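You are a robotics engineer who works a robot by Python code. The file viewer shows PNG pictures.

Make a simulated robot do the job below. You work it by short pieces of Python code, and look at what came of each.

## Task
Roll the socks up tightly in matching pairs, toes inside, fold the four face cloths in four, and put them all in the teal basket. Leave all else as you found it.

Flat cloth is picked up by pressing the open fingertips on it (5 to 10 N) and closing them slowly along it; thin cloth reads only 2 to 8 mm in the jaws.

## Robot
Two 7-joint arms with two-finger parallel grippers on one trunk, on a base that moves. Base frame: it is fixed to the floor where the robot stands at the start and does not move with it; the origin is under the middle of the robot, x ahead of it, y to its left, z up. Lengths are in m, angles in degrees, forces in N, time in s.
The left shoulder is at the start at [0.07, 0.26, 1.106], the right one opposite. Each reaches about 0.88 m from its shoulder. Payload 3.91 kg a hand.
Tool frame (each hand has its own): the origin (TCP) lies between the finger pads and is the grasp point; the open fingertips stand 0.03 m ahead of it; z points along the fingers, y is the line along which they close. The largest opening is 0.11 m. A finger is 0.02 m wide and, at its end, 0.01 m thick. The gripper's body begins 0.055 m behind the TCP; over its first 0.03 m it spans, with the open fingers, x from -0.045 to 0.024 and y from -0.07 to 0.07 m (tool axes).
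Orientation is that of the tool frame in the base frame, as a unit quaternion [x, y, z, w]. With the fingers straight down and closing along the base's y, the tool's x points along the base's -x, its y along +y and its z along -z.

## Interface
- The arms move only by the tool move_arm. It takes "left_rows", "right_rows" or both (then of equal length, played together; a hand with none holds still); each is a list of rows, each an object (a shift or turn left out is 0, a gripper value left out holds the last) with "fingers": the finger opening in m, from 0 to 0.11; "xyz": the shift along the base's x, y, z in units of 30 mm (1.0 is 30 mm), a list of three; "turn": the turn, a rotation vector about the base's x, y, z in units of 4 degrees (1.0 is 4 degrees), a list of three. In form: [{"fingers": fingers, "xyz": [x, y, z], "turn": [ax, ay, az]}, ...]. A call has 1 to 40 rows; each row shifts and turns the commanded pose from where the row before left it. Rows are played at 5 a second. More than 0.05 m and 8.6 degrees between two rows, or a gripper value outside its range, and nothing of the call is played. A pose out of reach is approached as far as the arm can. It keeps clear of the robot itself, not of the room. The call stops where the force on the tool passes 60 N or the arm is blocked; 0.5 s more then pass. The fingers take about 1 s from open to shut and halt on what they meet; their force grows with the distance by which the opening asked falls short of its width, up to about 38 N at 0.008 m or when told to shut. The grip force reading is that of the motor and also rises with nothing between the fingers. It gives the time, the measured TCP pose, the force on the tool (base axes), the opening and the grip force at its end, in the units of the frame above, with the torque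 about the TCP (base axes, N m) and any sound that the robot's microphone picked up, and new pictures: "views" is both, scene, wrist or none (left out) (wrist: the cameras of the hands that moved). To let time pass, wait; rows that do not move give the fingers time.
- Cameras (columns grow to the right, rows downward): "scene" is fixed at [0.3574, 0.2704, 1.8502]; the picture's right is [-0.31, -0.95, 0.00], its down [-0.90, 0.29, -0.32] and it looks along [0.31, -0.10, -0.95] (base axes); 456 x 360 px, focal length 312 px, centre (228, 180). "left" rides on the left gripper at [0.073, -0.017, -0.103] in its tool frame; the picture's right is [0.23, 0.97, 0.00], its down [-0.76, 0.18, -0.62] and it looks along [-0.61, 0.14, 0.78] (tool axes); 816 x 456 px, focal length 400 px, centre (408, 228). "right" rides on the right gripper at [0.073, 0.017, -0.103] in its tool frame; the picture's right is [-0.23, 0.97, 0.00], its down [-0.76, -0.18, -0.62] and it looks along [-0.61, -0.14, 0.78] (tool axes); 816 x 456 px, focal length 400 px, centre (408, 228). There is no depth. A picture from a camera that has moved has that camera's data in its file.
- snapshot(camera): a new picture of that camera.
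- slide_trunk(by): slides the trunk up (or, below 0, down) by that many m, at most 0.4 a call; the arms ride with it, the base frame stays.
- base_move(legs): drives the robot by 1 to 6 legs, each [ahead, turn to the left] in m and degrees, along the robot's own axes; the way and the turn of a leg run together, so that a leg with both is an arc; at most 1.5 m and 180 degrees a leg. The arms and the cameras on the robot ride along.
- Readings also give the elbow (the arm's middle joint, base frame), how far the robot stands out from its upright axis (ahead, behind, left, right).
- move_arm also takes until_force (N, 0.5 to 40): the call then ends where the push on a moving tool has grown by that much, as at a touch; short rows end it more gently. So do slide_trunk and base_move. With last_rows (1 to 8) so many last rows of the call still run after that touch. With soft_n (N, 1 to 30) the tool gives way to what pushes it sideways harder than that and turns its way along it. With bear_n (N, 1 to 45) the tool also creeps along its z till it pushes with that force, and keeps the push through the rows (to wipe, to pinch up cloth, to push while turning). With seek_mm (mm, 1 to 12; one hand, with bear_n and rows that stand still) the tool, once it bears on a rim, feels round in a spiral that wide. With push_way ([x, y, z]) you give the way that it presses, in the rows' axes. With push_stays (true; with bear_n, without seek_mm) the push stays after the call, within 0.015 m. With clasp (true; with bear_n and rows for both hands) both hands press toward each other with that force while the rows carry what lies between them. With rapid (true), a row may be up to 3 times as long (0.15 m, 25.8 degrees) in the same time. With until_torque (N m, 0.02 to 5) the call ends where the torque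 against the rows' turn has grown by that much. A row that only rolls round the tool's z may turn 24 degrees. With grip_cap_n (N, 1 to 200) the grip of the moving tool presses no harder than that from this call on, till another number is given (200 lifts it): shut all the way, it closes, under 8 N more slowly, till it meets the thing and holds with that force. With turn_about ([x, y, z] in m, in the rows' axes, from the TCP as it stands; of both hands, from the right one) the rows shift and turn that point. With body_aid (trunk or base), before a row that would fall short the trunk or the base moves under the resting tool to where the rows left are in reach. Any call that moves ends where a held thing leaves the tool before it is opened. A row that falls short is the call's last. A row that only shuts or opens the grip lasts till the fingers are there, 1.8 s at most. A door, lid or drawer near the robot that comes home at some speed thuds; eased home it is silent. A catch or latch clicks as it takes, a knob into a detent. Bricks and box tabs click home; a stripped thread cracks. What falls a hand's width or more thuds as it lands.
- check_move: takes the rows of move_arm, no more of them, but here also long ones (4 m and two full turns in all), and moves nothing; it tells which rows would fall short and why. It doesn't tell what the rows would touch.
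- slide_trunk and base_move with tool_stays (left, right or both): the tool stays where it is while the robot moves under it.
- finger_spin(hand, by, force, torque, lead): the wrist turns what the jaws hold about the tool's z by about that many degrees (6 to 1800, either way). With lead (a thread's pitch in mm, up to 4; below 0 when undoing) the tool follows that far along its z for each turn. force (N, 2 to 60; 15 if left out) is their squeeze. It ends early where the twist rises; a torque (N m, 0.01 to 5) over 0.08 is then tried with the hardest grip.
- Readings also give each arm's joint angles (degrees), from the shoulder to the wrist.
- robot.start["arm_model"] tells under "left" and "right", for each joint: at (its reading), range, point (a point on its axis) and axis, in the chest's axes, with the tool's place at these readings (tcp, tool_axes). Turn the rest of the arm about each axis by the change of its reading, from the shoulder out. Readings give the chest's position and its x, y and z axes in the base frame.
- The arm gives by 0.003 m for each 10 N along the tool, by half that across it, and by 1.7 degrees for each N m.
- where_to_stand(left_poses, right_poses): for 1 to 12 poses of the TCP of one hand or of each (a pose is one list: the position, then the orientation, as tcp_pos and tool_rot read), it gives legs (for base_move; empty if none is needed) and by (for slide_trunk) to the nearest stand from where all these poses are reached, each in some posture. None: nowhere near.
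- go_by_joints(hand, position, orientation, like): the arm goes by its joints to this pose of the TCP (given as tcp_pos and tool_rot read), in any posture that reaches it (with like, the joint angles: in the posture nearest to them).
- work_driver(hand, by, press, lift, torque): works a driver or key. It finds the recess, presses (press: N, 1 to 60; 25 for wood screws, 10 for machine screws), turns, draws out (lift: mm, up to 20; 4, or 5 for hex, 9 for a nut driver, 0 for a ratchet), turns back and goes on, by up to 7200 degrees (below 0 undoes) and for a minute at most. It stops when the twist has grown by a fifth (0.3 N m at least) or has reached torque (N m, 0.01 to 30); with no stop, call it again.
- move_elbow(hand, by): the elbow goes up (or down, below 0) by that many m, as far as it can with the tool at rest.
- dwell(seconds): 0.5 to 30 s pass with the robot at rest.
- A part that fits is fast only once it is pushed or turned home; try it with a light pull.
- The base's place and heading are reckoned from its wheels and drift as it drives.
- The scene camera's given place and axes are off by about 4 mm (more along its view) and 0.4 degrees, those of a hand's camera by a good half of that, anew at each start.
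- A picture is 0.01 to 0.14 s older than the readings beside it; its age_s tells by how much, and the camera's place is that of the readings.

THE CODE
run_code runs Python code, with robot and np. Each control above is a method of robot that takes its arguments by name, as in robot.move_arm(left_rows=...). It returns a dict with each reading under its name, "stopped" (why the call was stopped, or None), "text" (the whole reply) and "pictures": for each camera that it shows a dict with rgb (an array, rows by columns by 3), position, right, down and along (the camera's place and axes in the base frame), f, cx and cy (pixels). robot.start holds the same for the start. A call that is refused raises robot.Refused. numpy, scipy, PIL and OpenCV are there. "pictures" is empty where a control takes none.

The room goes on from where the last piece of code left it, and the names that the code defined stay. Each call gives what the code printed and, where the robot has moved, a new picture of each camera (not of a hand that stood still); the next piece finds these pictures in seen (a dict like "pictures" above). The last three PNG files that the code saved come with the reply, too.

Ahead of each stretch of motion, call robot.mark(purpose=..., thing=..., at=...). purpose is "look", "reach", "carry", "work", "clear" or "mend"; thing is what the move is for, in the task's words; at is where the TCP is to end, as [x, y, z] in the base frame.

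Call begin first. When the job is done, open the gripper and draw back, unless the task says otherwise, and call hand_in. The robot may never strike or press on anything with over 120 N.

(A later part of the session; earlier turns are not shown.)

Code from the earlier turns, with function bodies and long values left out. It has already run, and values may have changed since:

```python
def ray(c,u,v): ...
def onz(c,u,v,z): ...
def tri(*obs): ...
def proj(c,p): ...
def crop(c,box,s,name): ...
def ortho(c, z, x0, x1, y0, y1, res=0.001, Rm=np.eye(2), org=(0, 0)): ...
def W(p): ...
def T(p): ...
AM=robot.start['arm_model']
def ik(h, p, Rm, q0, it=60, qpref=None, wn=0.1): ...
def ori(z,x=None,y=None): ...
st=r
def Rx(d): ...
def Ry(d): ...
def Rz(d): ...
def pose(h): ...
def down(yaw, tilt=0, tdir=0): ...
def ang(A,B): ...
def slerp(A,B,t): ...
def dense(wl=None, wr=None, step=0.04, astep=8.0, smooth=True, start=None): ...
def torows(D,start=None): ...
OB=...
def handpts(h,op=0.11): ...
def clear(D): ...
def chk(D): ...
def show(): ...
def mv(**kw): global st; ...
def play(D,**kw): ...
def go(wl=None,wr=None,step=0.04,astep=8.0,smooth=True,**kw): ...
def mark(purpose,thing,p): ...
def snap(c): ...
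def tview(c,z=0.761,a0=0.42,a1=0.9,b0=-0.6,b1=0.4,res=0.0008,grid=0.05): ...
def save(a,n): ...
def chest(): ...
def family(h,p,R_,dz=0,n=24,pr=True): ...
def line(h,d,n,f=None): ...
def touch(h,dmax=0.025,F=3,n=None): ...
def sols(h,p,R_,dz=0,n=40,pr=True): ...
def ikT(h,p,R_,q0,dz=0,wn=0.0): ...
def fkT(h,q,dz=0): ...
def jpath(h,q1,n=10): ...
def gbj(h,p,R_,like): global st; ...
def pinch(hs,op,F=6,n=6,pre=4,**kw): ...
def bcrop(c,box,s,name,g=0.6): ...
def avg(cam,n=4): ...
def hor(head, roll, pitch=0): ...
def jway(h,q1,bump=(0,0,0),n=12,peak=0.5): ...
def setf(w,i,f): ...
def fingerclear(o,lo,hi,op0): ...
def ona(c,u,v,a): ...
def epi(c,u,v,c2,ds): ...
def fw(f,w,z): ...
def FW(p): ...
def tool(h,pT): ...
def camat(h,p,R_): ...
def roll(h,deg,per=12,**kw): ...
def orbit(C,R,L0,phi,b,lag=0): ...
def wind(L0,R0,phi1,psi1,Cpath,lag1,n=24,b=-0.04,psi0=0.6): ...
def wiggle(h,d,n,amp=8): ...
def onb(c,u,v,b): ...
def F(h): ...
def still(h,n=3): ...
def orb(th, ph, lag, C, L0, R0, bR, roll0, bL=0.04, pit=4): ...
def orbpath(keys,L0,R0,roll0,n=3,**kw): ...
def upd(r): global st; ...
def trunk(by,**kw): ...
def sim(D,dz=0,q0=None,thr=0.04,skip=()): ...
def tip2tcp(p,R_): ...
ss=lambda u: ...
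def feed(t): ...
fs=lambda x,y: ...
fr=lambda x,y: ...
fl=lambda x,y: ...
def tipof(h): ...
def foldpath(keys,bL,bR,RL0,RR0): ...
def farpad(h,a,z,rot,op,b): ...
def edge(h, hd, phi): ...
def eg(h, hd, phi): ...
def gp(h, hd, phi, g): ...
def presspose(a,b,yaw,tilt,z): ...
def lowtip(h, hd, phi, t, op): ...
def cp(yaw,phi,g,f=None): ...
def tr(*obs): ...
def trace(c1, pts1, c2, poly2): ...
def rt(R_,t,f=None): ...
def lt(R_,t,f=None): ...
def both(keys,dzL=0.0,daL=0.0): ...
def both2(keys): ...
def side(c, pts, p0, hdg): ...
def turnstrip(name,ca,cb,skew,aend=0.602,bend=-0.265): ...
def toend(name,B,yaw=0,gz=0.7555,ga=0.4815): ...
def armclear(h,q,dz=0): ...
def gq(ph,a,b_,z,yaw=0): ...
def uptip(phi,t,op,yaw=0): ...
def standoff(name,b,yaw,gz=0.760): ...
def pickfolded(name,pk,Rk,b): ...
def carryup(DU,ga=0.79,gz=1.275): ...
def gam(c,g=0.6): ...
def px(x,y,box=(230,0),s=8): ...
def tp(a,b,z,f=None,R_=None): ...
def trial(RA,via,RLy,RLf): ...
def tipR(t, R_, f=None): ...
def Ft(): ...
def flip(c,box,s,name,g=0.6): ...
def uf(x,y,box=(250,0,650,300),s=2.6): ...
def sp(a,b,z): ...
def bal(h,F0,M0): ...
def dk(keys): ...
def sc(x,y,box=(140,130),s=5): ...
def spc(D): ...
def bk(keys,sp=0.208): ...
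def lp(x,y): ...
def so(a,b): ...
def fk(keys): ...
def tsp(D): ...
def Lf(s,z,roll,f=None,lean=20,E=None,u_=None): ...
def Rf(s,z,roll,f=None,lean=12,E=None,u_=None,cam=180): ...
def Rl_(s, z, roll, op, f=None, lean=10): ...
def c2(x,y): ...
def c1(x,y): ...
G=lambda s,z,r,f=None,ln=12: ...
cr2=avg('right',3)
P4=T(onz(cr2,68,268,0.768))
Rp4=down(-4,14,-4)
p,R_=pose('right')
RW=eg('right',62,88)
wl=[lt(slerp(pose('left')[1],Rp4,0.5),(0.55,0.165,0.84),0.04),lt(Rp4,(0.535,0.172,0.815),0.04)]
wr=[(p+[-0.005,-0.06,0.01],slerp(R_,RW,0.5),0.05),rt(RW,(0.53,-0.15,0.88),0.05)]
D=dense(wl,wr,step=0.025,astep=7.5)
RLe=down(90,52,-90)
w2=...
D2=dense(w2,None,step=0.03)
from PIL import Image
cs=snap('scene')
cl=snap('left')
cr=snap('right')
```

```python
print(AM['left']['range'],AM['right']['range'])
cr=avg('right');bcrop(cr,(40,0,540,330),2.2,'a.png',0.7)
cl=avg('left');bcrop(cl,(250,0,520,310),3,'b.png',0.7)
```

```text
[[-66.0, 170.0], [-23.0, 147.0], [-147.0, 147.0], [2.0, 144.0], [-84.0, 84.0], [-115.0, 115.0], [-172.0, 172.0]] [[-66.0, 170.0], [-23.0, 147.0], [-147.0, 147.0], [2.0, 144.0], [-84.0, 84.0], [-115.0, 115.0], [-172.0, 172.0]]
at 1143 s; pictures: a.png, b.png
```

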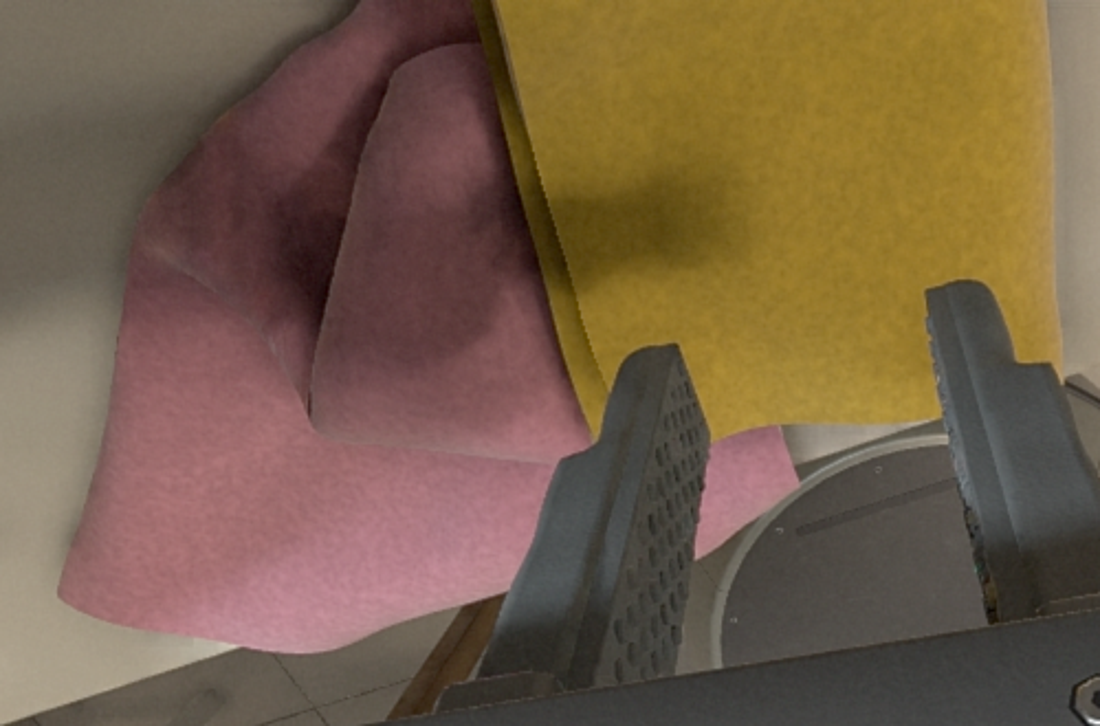

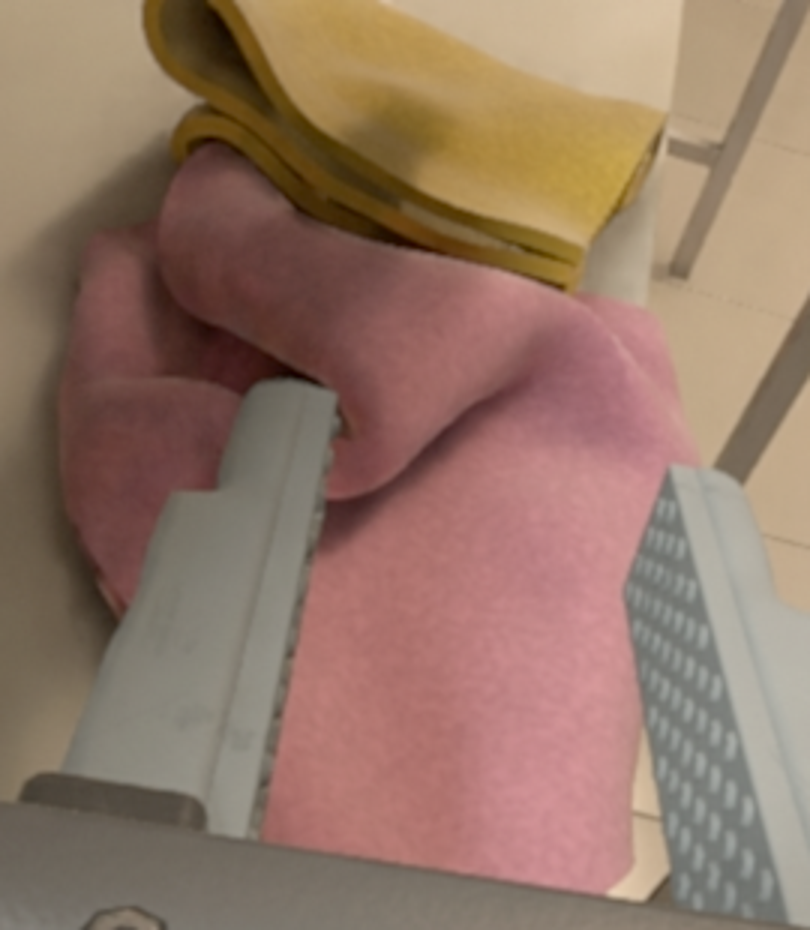

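```python
pL,RL_=pose('left');pR,RR_=pose('right')
Rp4=down(-4,14,-4);RW=eg('right',55,55)
wl=[lt(slerp(RL_,Rp4,0.5),(0.535,0.165,0.845),0.042),lt(Rp4,(0.538,0.178,0.815),0.042)]
wr=[rt(slerp(RR_,RW,0.45),(0.50,-0.085,0.865),0.06),rt(RW,(0.455,-0.10,0.83),0.06)]
D=dense(wl,wr,step=0.025,astep=7.5);chk(D);sim(D)
```

```text
rows 14 clear {} | every row is in reach
left q [ 112.   24. -124.  124.  -59.  -10.    0.] el [0.46 0.38 1.23] err 0.0 margin 12 {}
right q [  70.   58. -105.  139.   -6.  -22.   25.] el [ 0.34 -0.58  1.02] err 0.0 margin 5 {}
at 1143 s; pictures: scene
```

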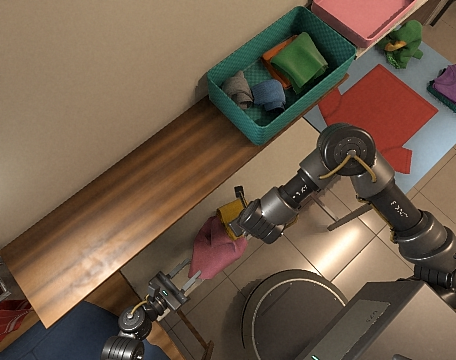

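```python
mark('reach','pink face cloth',wl[-1][0]);play(D);show()
cs=avg('scene');cl=avg('left');cr=avg('right')
bcrop(cl,(0,0,816,456),1.4,'a.png',0.7);bcrop(cr,(0,0,816,456),1.4,'b.png',0.7)
```

```text
> ["left joints allow a turn about the tool's z of: [170.0, -170.0]", "right joints allow a turn about the tool's z of: [140.0, -190.0]"]
left p [0.5407 0.1774 0.8472] z [ 0.24 -0.01 -0.97] x [ 0.97 -0.07  0.24] op 0.0428 gf 0.0 F [1.4 0.6 0.3] q [112.3, 24.3, -124.5, 123.4, -58.6, -9.7, -0.2] el [0.46 0.38 1.23]
right p [ 0.4459 -0.1245  0.8444] z [ 0.32  0.82 -0.47] x [ 0.47 -0.57 -0.67] op 0.0598 gf 0.0 F [ 0.3 -0.8 -0.1] q [69.4, 57.6, -104.8, 138.4, -6.3, -21.9, 25.1] el [ 0.34 -0.58  1.02]
t 1146.4 chest z 1.1091 stopped None []
at 1146 s; pictures: scene, right, left, a.png, b.png
```

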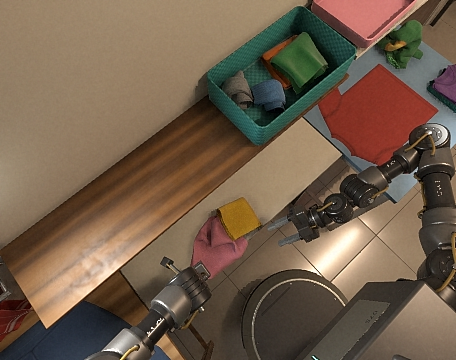

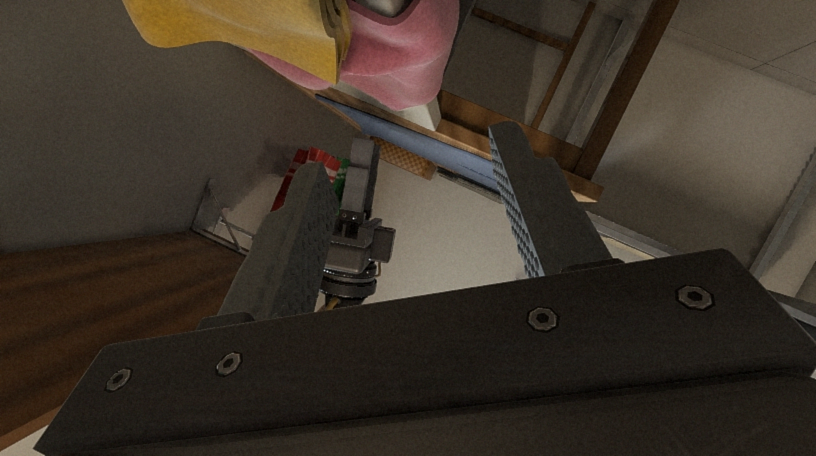

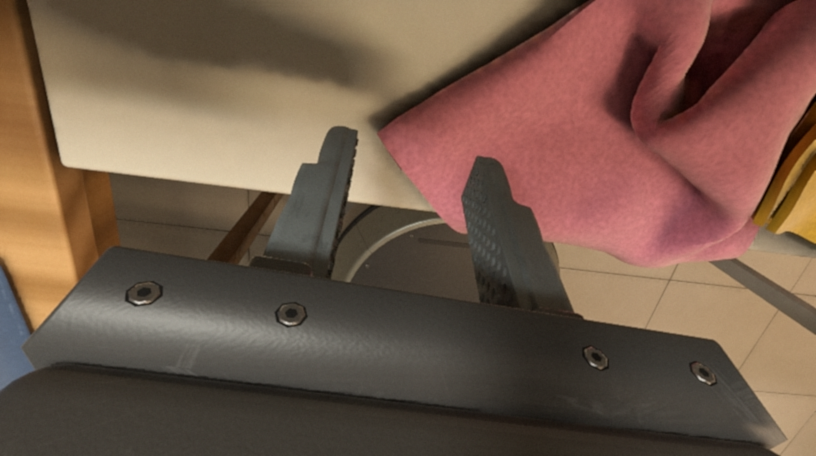

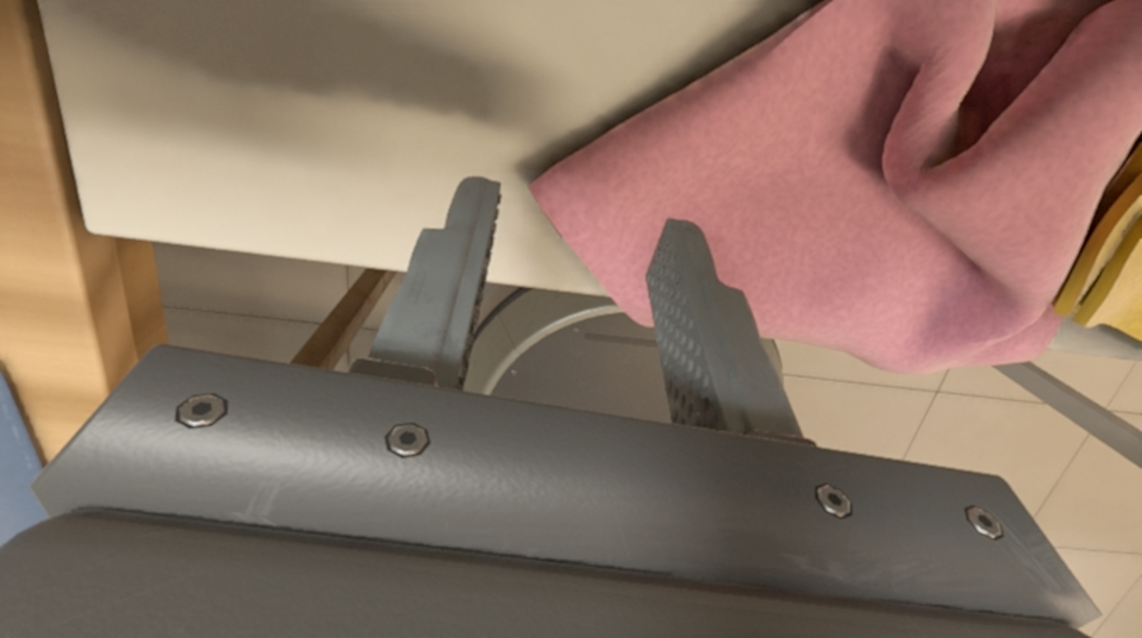

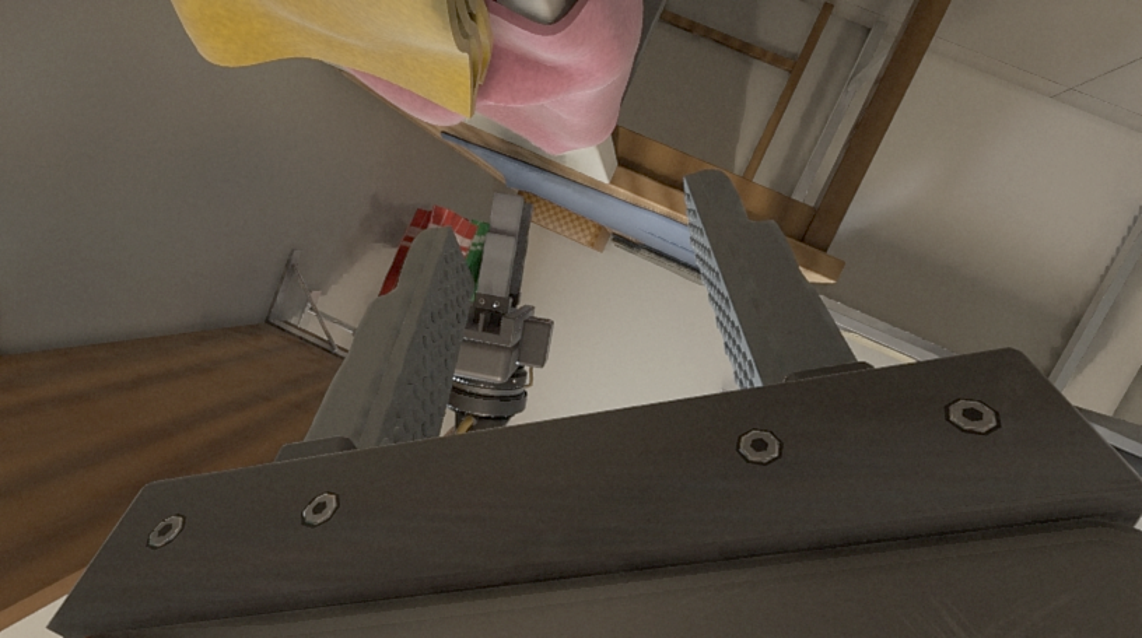

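```python
bcrop(cl,(330,60,530,240),5,'a.png',0.7);flip(cr,(230,0,480,140),5,'b.png',0.7)
for z in (0.762,0.77,0.78,0.79):print(z,T(onz(cl,379,133,z)).round(4),T(onz(cr,399,110,z)).round(4))
print(tr((cl,379,133),(cr,399,110)))
Image.fromarray(tview(cl,0.772,0.46,0.66,0.02,0.28,0.0003,0.02)).save('c.png')
```

```text
0.762 [0.5458 0.1882 0.762 ] [0.5538 0.2842 0.762 ]
0.77 [0.5475 0.1882 0.77  ] [0.5403 0.225  0.77  ]
0.78 [0.5496 0.1884 0.78  ] [0.5234 0.151  0.78  ]
0.79 [0.5516 0.1885 0.79  ] [0.5066 0.0771 0.79  ]
(array([0.5403, 0.1902, 0.7729]), [0.0079, 0.0079])
at 1146 s; pictures: a.png, b.png, c.png
```

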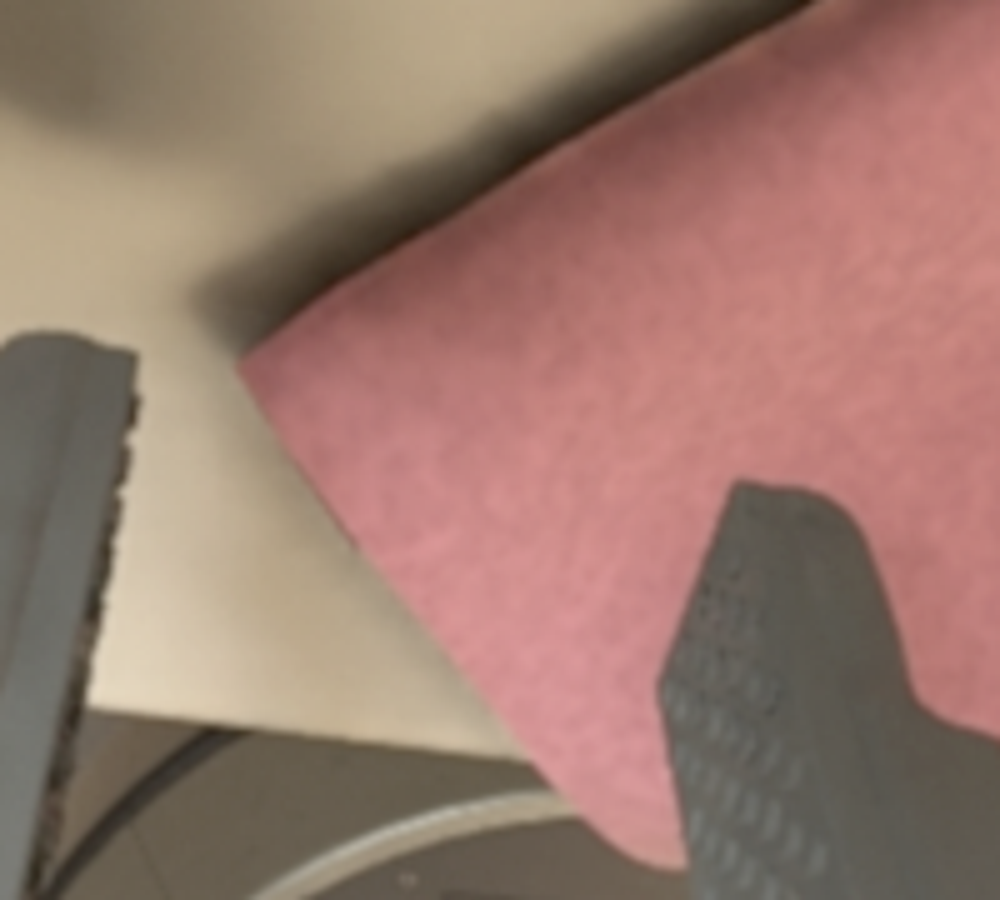

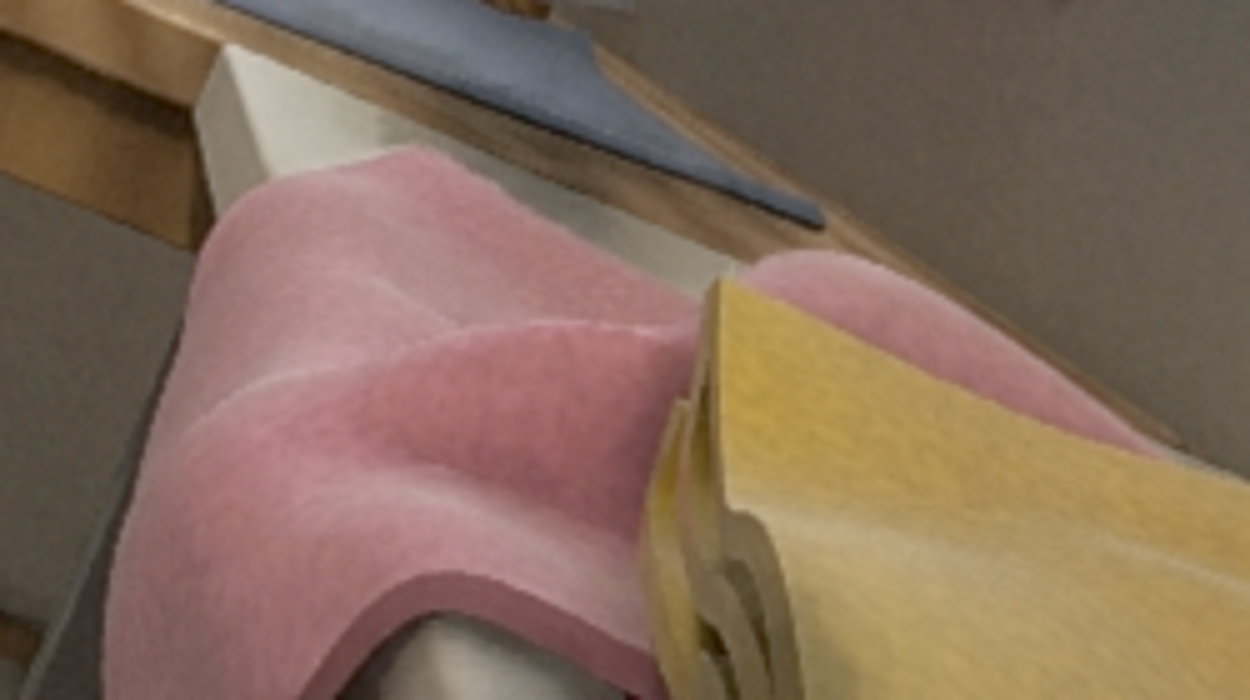

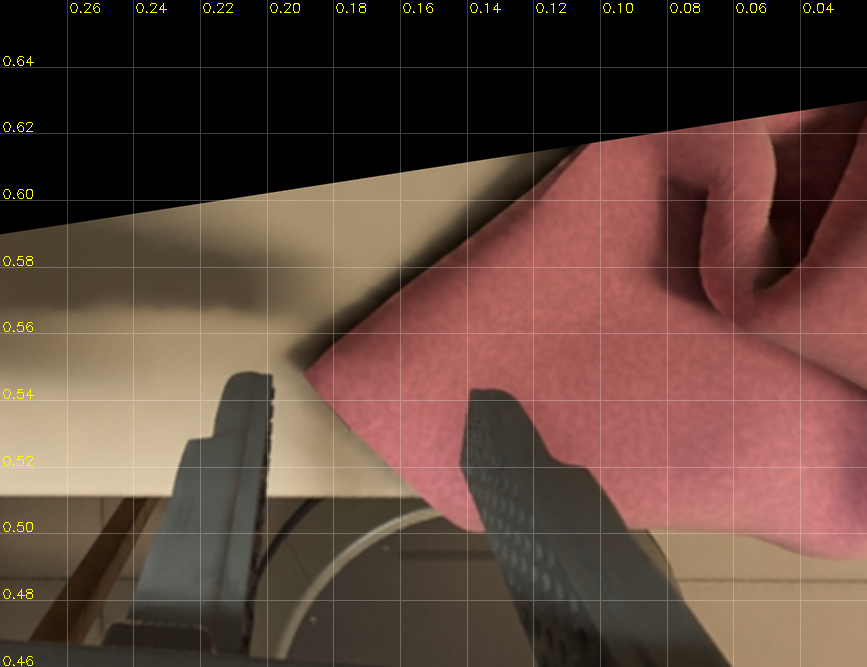

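```python
F0=np.array(st['left_wrist_force']);M0=np.array(st['left_moment'])
w=[lt(Rp4,(0.538,0.1735,0.790),0.042),lt(Rp4,(0.538,0.1735,0.771),0.042)]
mark('reach','pink face cloth',w[-1][0]);go(w,None,step=0.012)
print(tipof('left'));bal('left',F0,M0)
mv(left_rows=[{},{},{},{}],bear_n=7,push_way=[0,0,-1]);print(tipof('left'));bal('left',F0,M0)
cl=avg('left');cr=avg('right');bcrop(cl,(250,40,620,300),3,'a.png',0.7);flip(cr,(230,0,480,160),5,'b.png',0.7)
```

```text
> ["left joints allow a turn about the tool's z of: [170.0, -170.0]"]
[0.5382 0.1739 0.7699]
code365:5: RuntimeWarning: divide by zero encountered in scalar divide
  print('F',F.round(2),'M',M.round(3),'load offset along +y',round(float(M2@ax/F[2]),4))
F [-0.39 -0.16  0.  ] M [ 0.03  -0.057  0.   ] load offset along +y -inf
  > ["left joints allow a turn about the tool's z of: [170.0, -170.0]"]
[0.538  0.1737 0.7634]
F [-0.72  0.86  5.  ] M [-0.067 -0.08   0.   ] load offset along +y 0.0173
at 1149 s; pictures: scene, left, a.png, b.png
```

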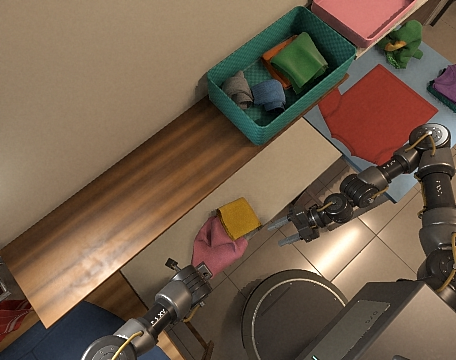

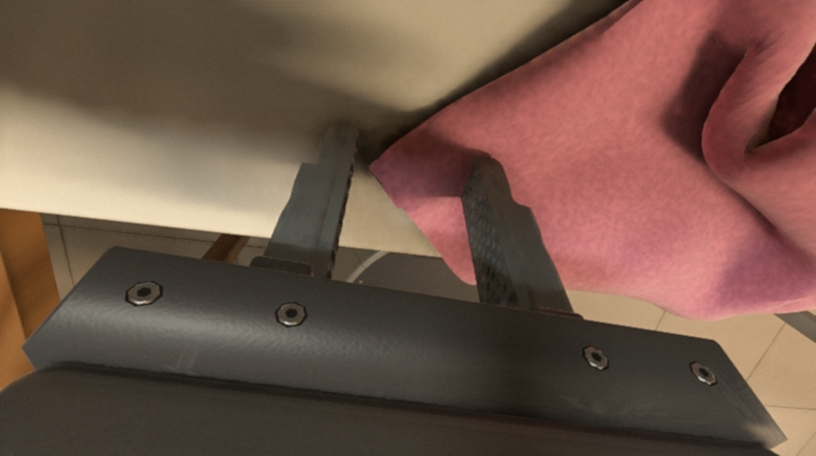

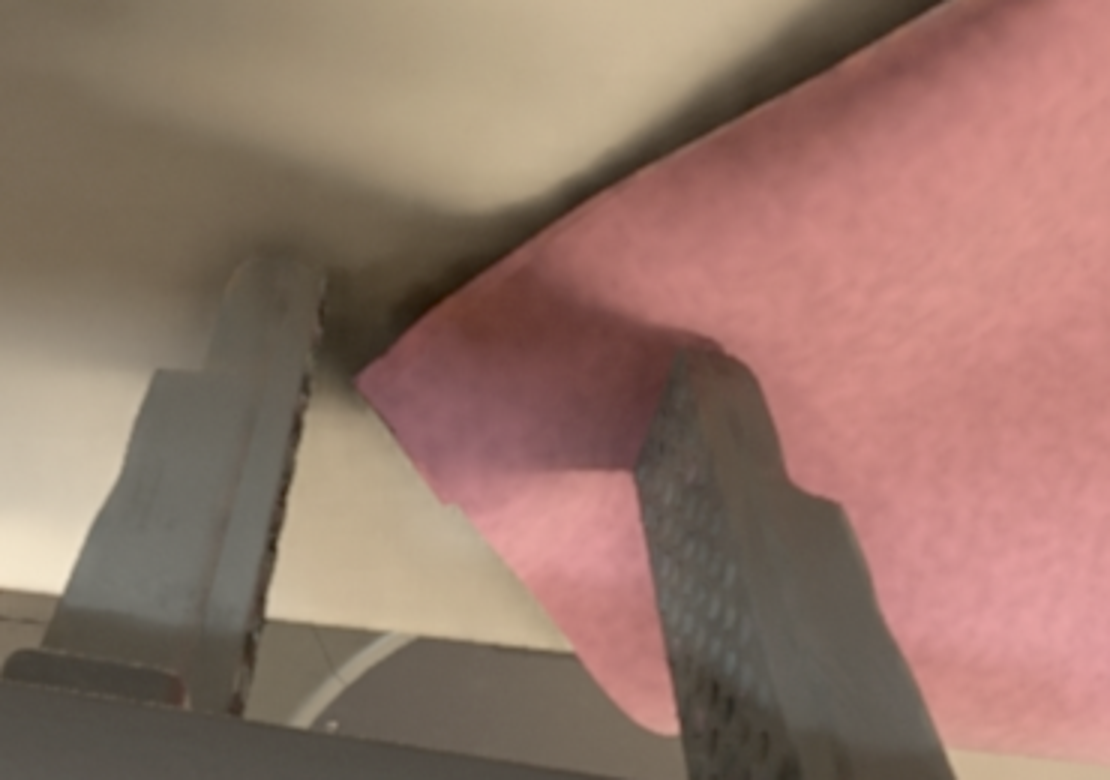

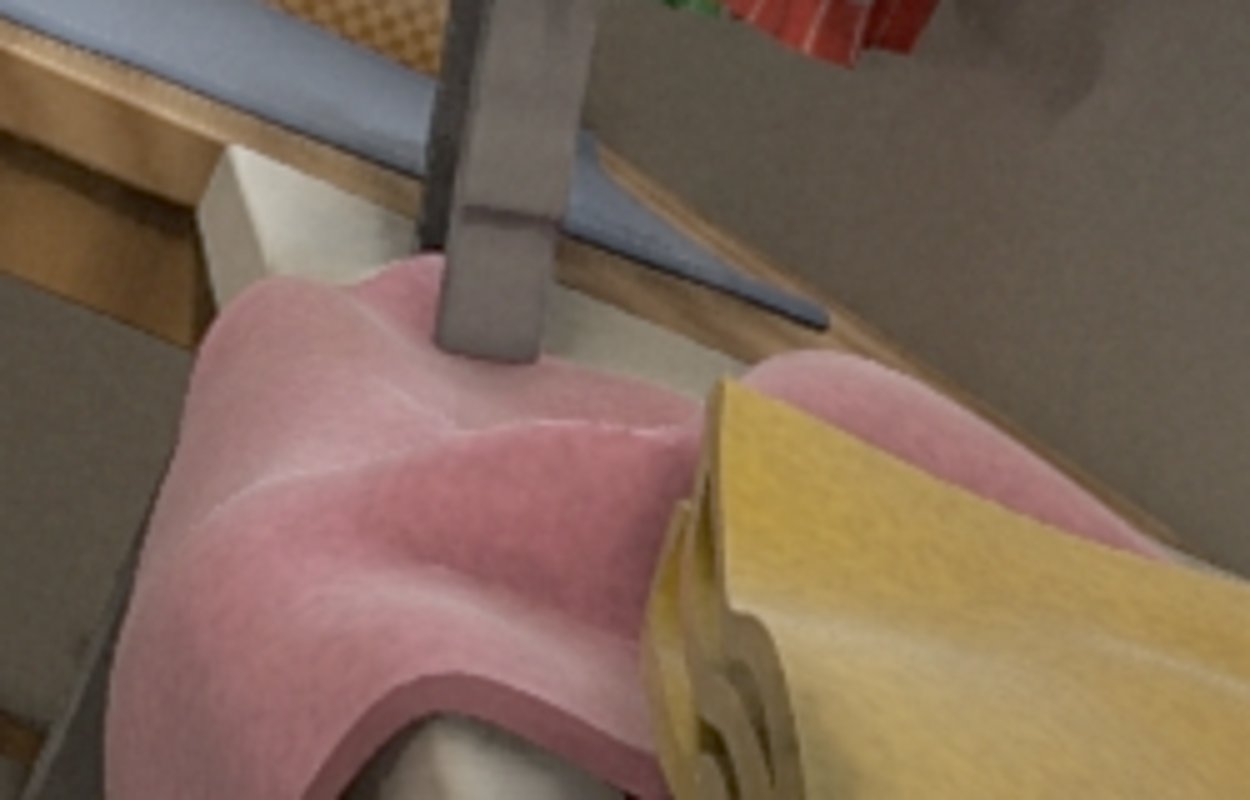

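```python
pinch(['left'],0.042,F=7.5,n=7,pre=1,grip_cap_n=16)
print(st['left_opening'],st['left_finger_force'],tipof('left'))
mv(left_rows=[{'fingers':0.0}],grip_cap_n=16);print(st['left_opening'],st['left_finger_force'],tipof('left'))
cl=avg('left');cr=avg('right');bcrop(cl,(250,40,620,300),3,'a.png',0.7);flip(cr,(230,0,480,160),5,'b.png',0.7)
```

```text
> ["left joints allow a turn about the tool's z of: [170.0, -170.0]"]
0.0061 14.6 [0.5375 0.1728 0.7632]
  > ["left joints allow a turn about the tool's z of: [170.0, -170.0]"]
0.0061 14.1 [0.5375 0.1728 0.7632]
at 1153 s; pictures: scene, left, a.png, b.png
```

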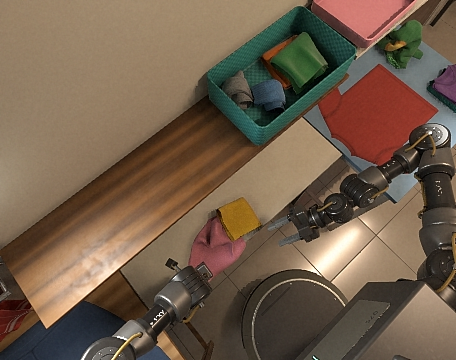

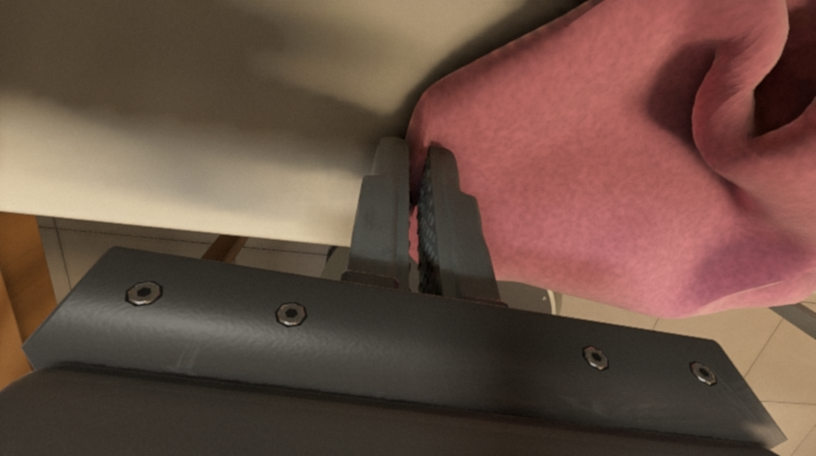

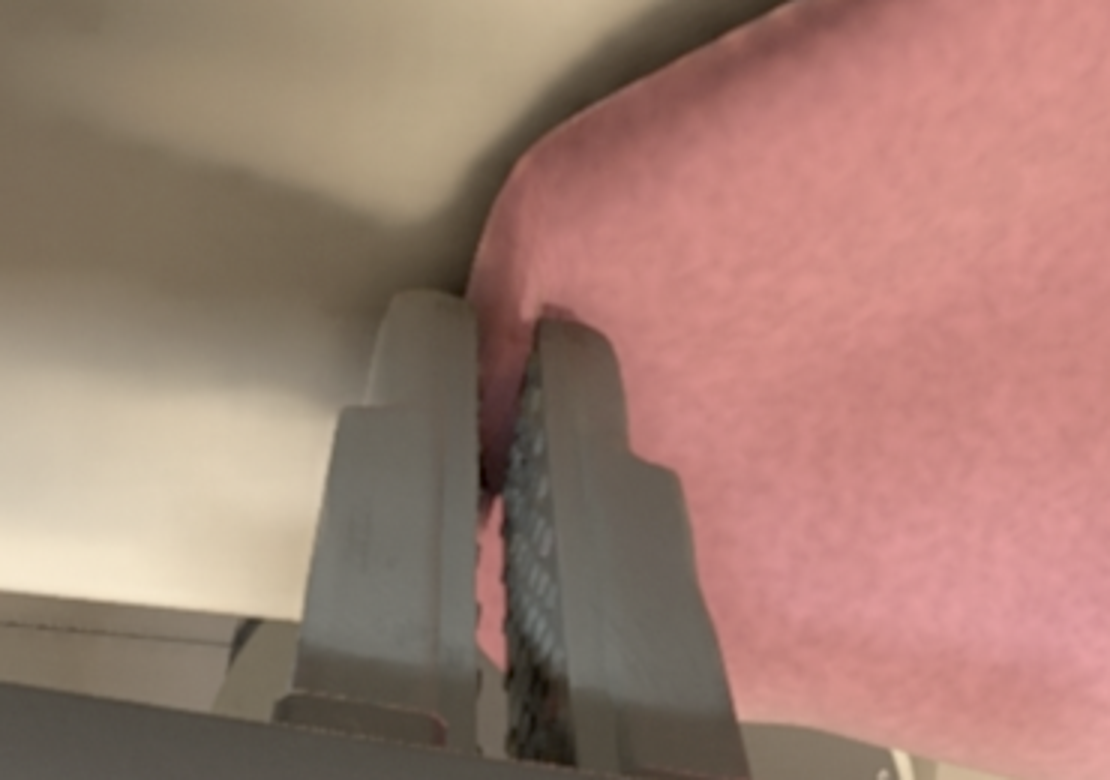

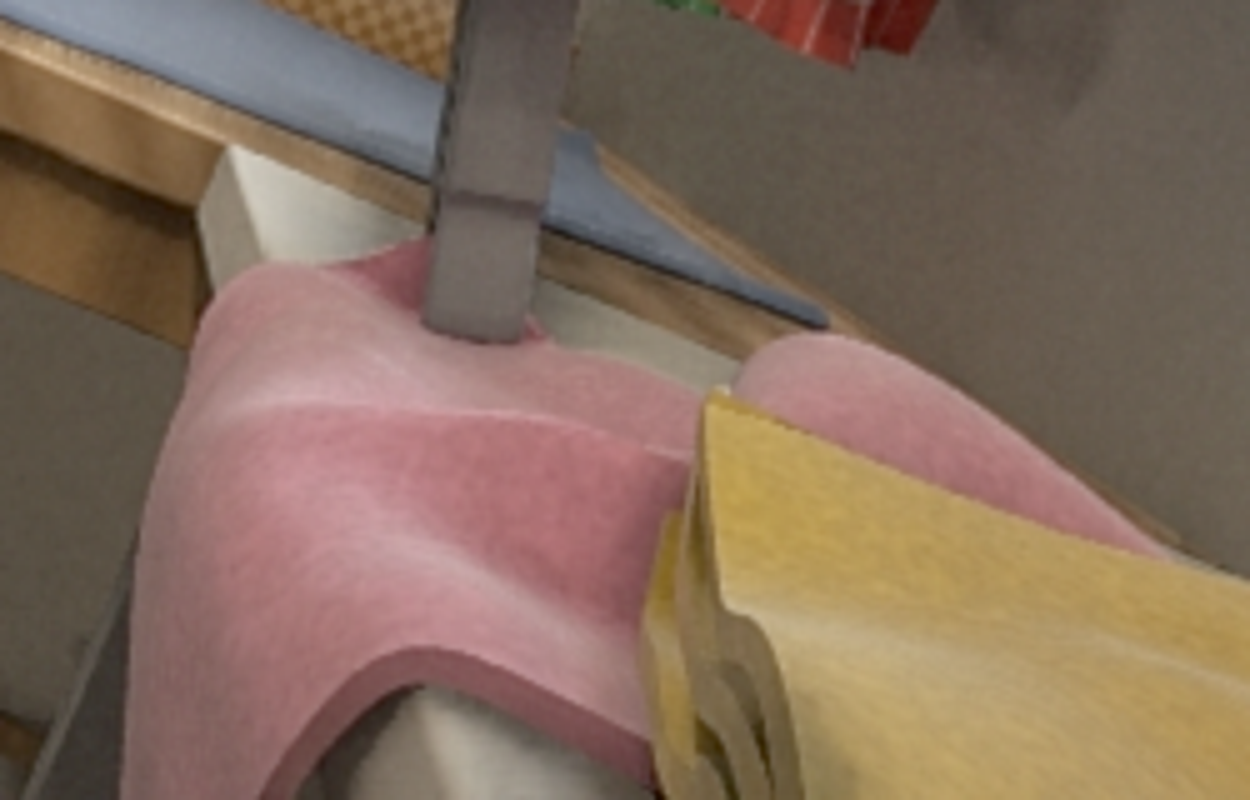

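```python
RLe=eg('left',52,90)
R1=slerp(Rp4,RLe,0.35)
w=[lt(Rp4,(0.538,0.170,0.785)),lt(slerp(Rp4,RLe,0.15),(0.54,0.162,0.825)),lt(R1,(0.545,0.15,0.87))]
D=dense(w,None,step=0.015,astep=6);print(clear(D));sim(D)
mark('work','pink face cloth',w[-1][0]);play(D);show()
cs=avg('scene');cl=avg('left');cr=avg('right');bcrop(cl,(0,0,816,456),1.4,'a.png',0.7);flip(cr,(130,0,600,330),2.6,'b.png',0.7)
Image.fromarray(tview(cs,0.765,0.40,0.75,-0.25,0.35,0.0005)).save('c.png')
```

```text
{('left', 'shelf'): (0.009, 7)}
left q [ 112.   33. -116.  112.  -55.   16.   17.] el [0.44 0.43 1.22] err 0.0 margin 22 {'table': (0.01, 0), 'shelf': (0.009, 7)}
  > ["left joints allow a turn about the tool's z of: [190.0, -160.0]"]
left p [0.555  0.1631 0.8941] z [-0.03 -0.25 -0.97] x [ 0.89  0.43 -0.14] op 0.0054 gf 13.7 F [ 0.4 -0.3 -0.1] q [111.8, 32.6, -116.1, 111.4, -55.8, 16.5, 17.1] el [0.44 0.43 1.22]
right p [ 0.4463 -0.1245  0.8442] z [ 0.32  0.82 -0.47] x [ 0.47 -0.57 -0.67] op 0.0598 gf 0.1 F [-0.  -0.8 -0.2] q [69.4, 57.6, -104.8, 138.3, -6.4, -21.7, 25.1] el [ 0.34 -0.58  1.02]
t 1155.1 chest z 1.1093 stopped None []
at 1155 s; pictures: scene, left, a.png, b.png, c.png
```

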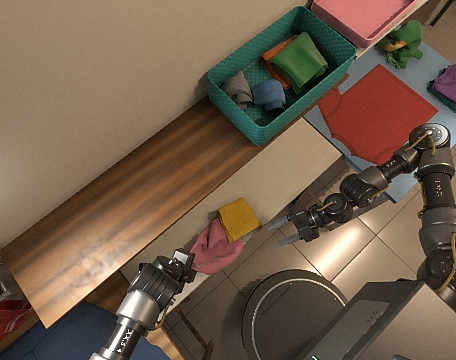

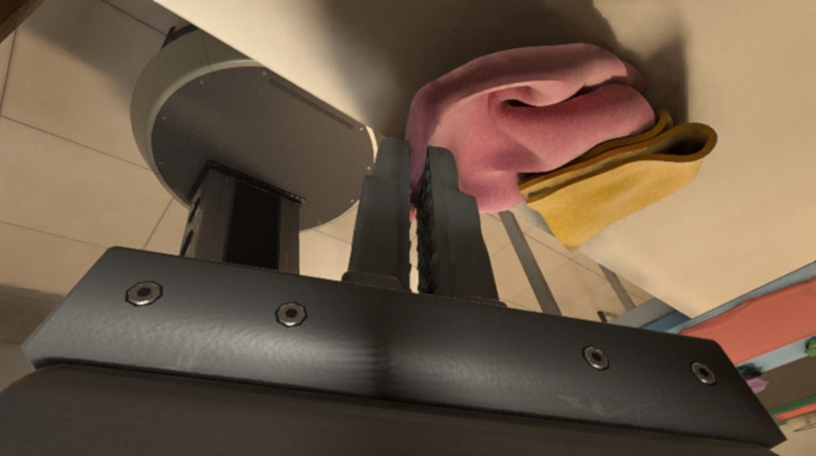

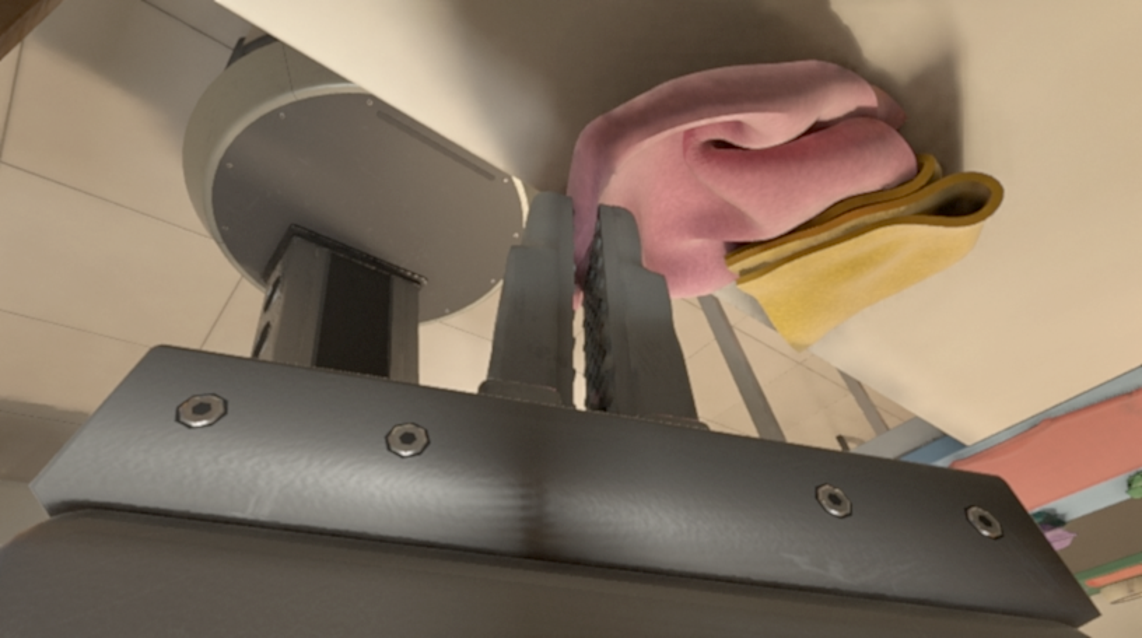

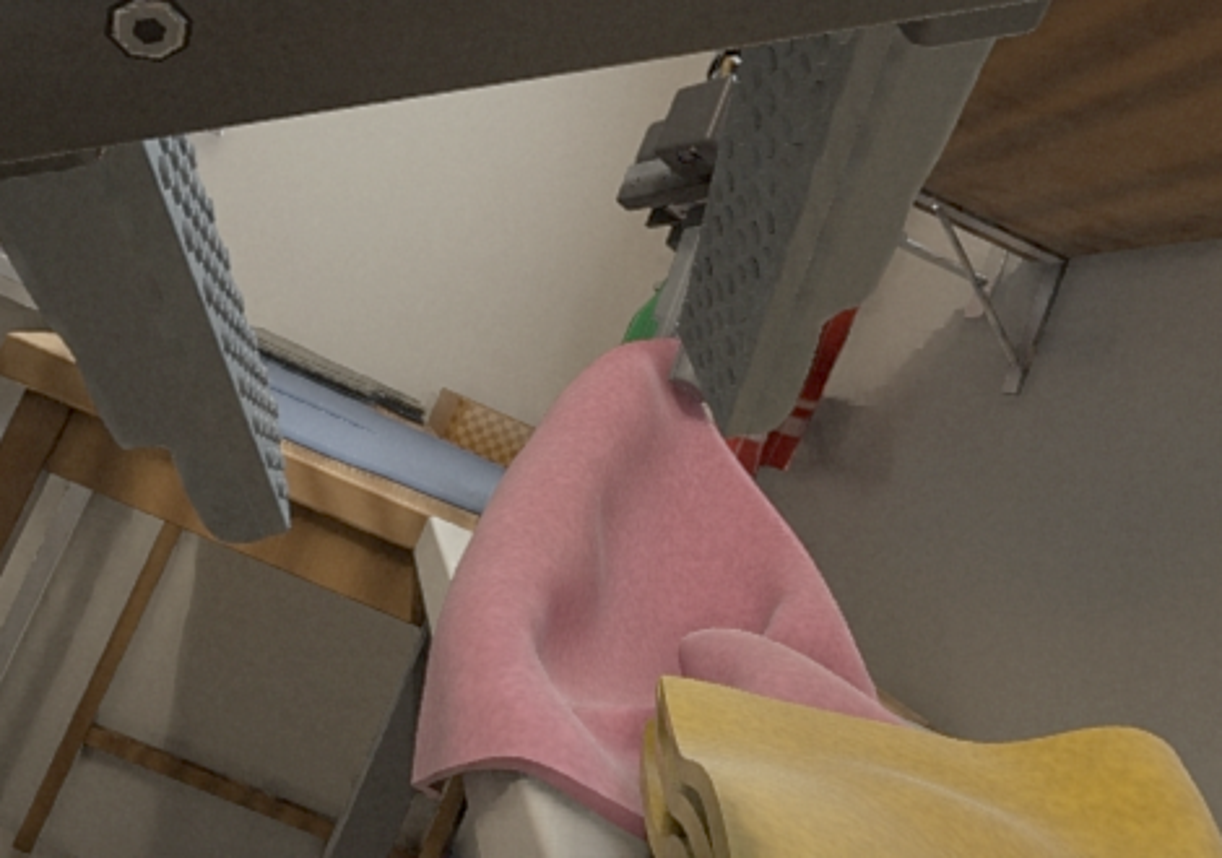

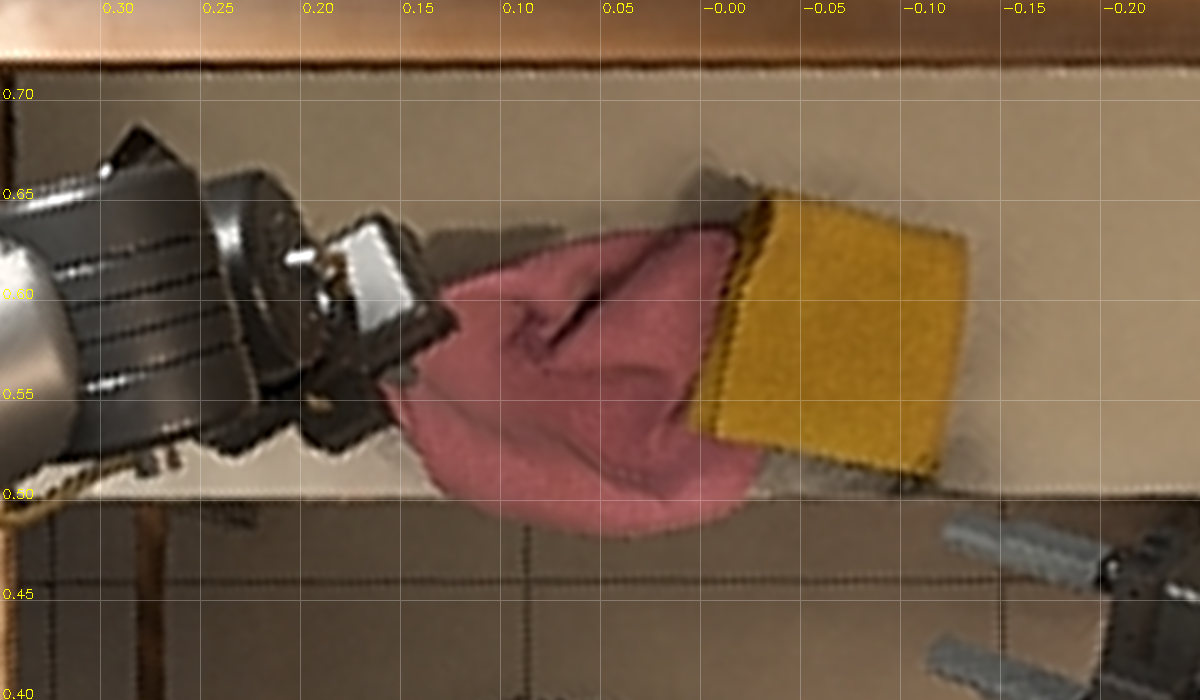

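```python
flip(cr,(330,0,480,110),8,'a.png',0.7)
for z in (0.73,0.74,0.75,0.76,0.77):print(z,T(onz(cr,440,28,z)).round(4),T(onz(cr,431,24,z)).round(4))
bcrop(cs,(180,190,280,290),10,'b.png',0.8)
bcrop(cl,(380,20,740,270),3,'c.png',0.7)
print(T(cr['position']),T(cs['position']))
```

```text
0.73 [0.4951 0.0455 0.73  ] [0.5021 0.0448 0.73  ]
0.74 [0.489 0.017 0.74 ] [0.4954 0.0164 0.74  ]
0.75 [ 0.483  -0.0115  0.75  ] [ 0.4887 -0.012   0.75  ]
0.76 [ 0.477 -0.04   0.76 ] [ 0.482  -0.0404  0.76  ]
0.77 [ 0.4709 -0.0685  0.77  ] [ 0.4753 -0.0689  0.77  ]
[ 0.4321 -0.2516  0.8343] [0.4354 0.1062 1.8502]
at 1155 s; pictures: a.png, b.png, c.png
```

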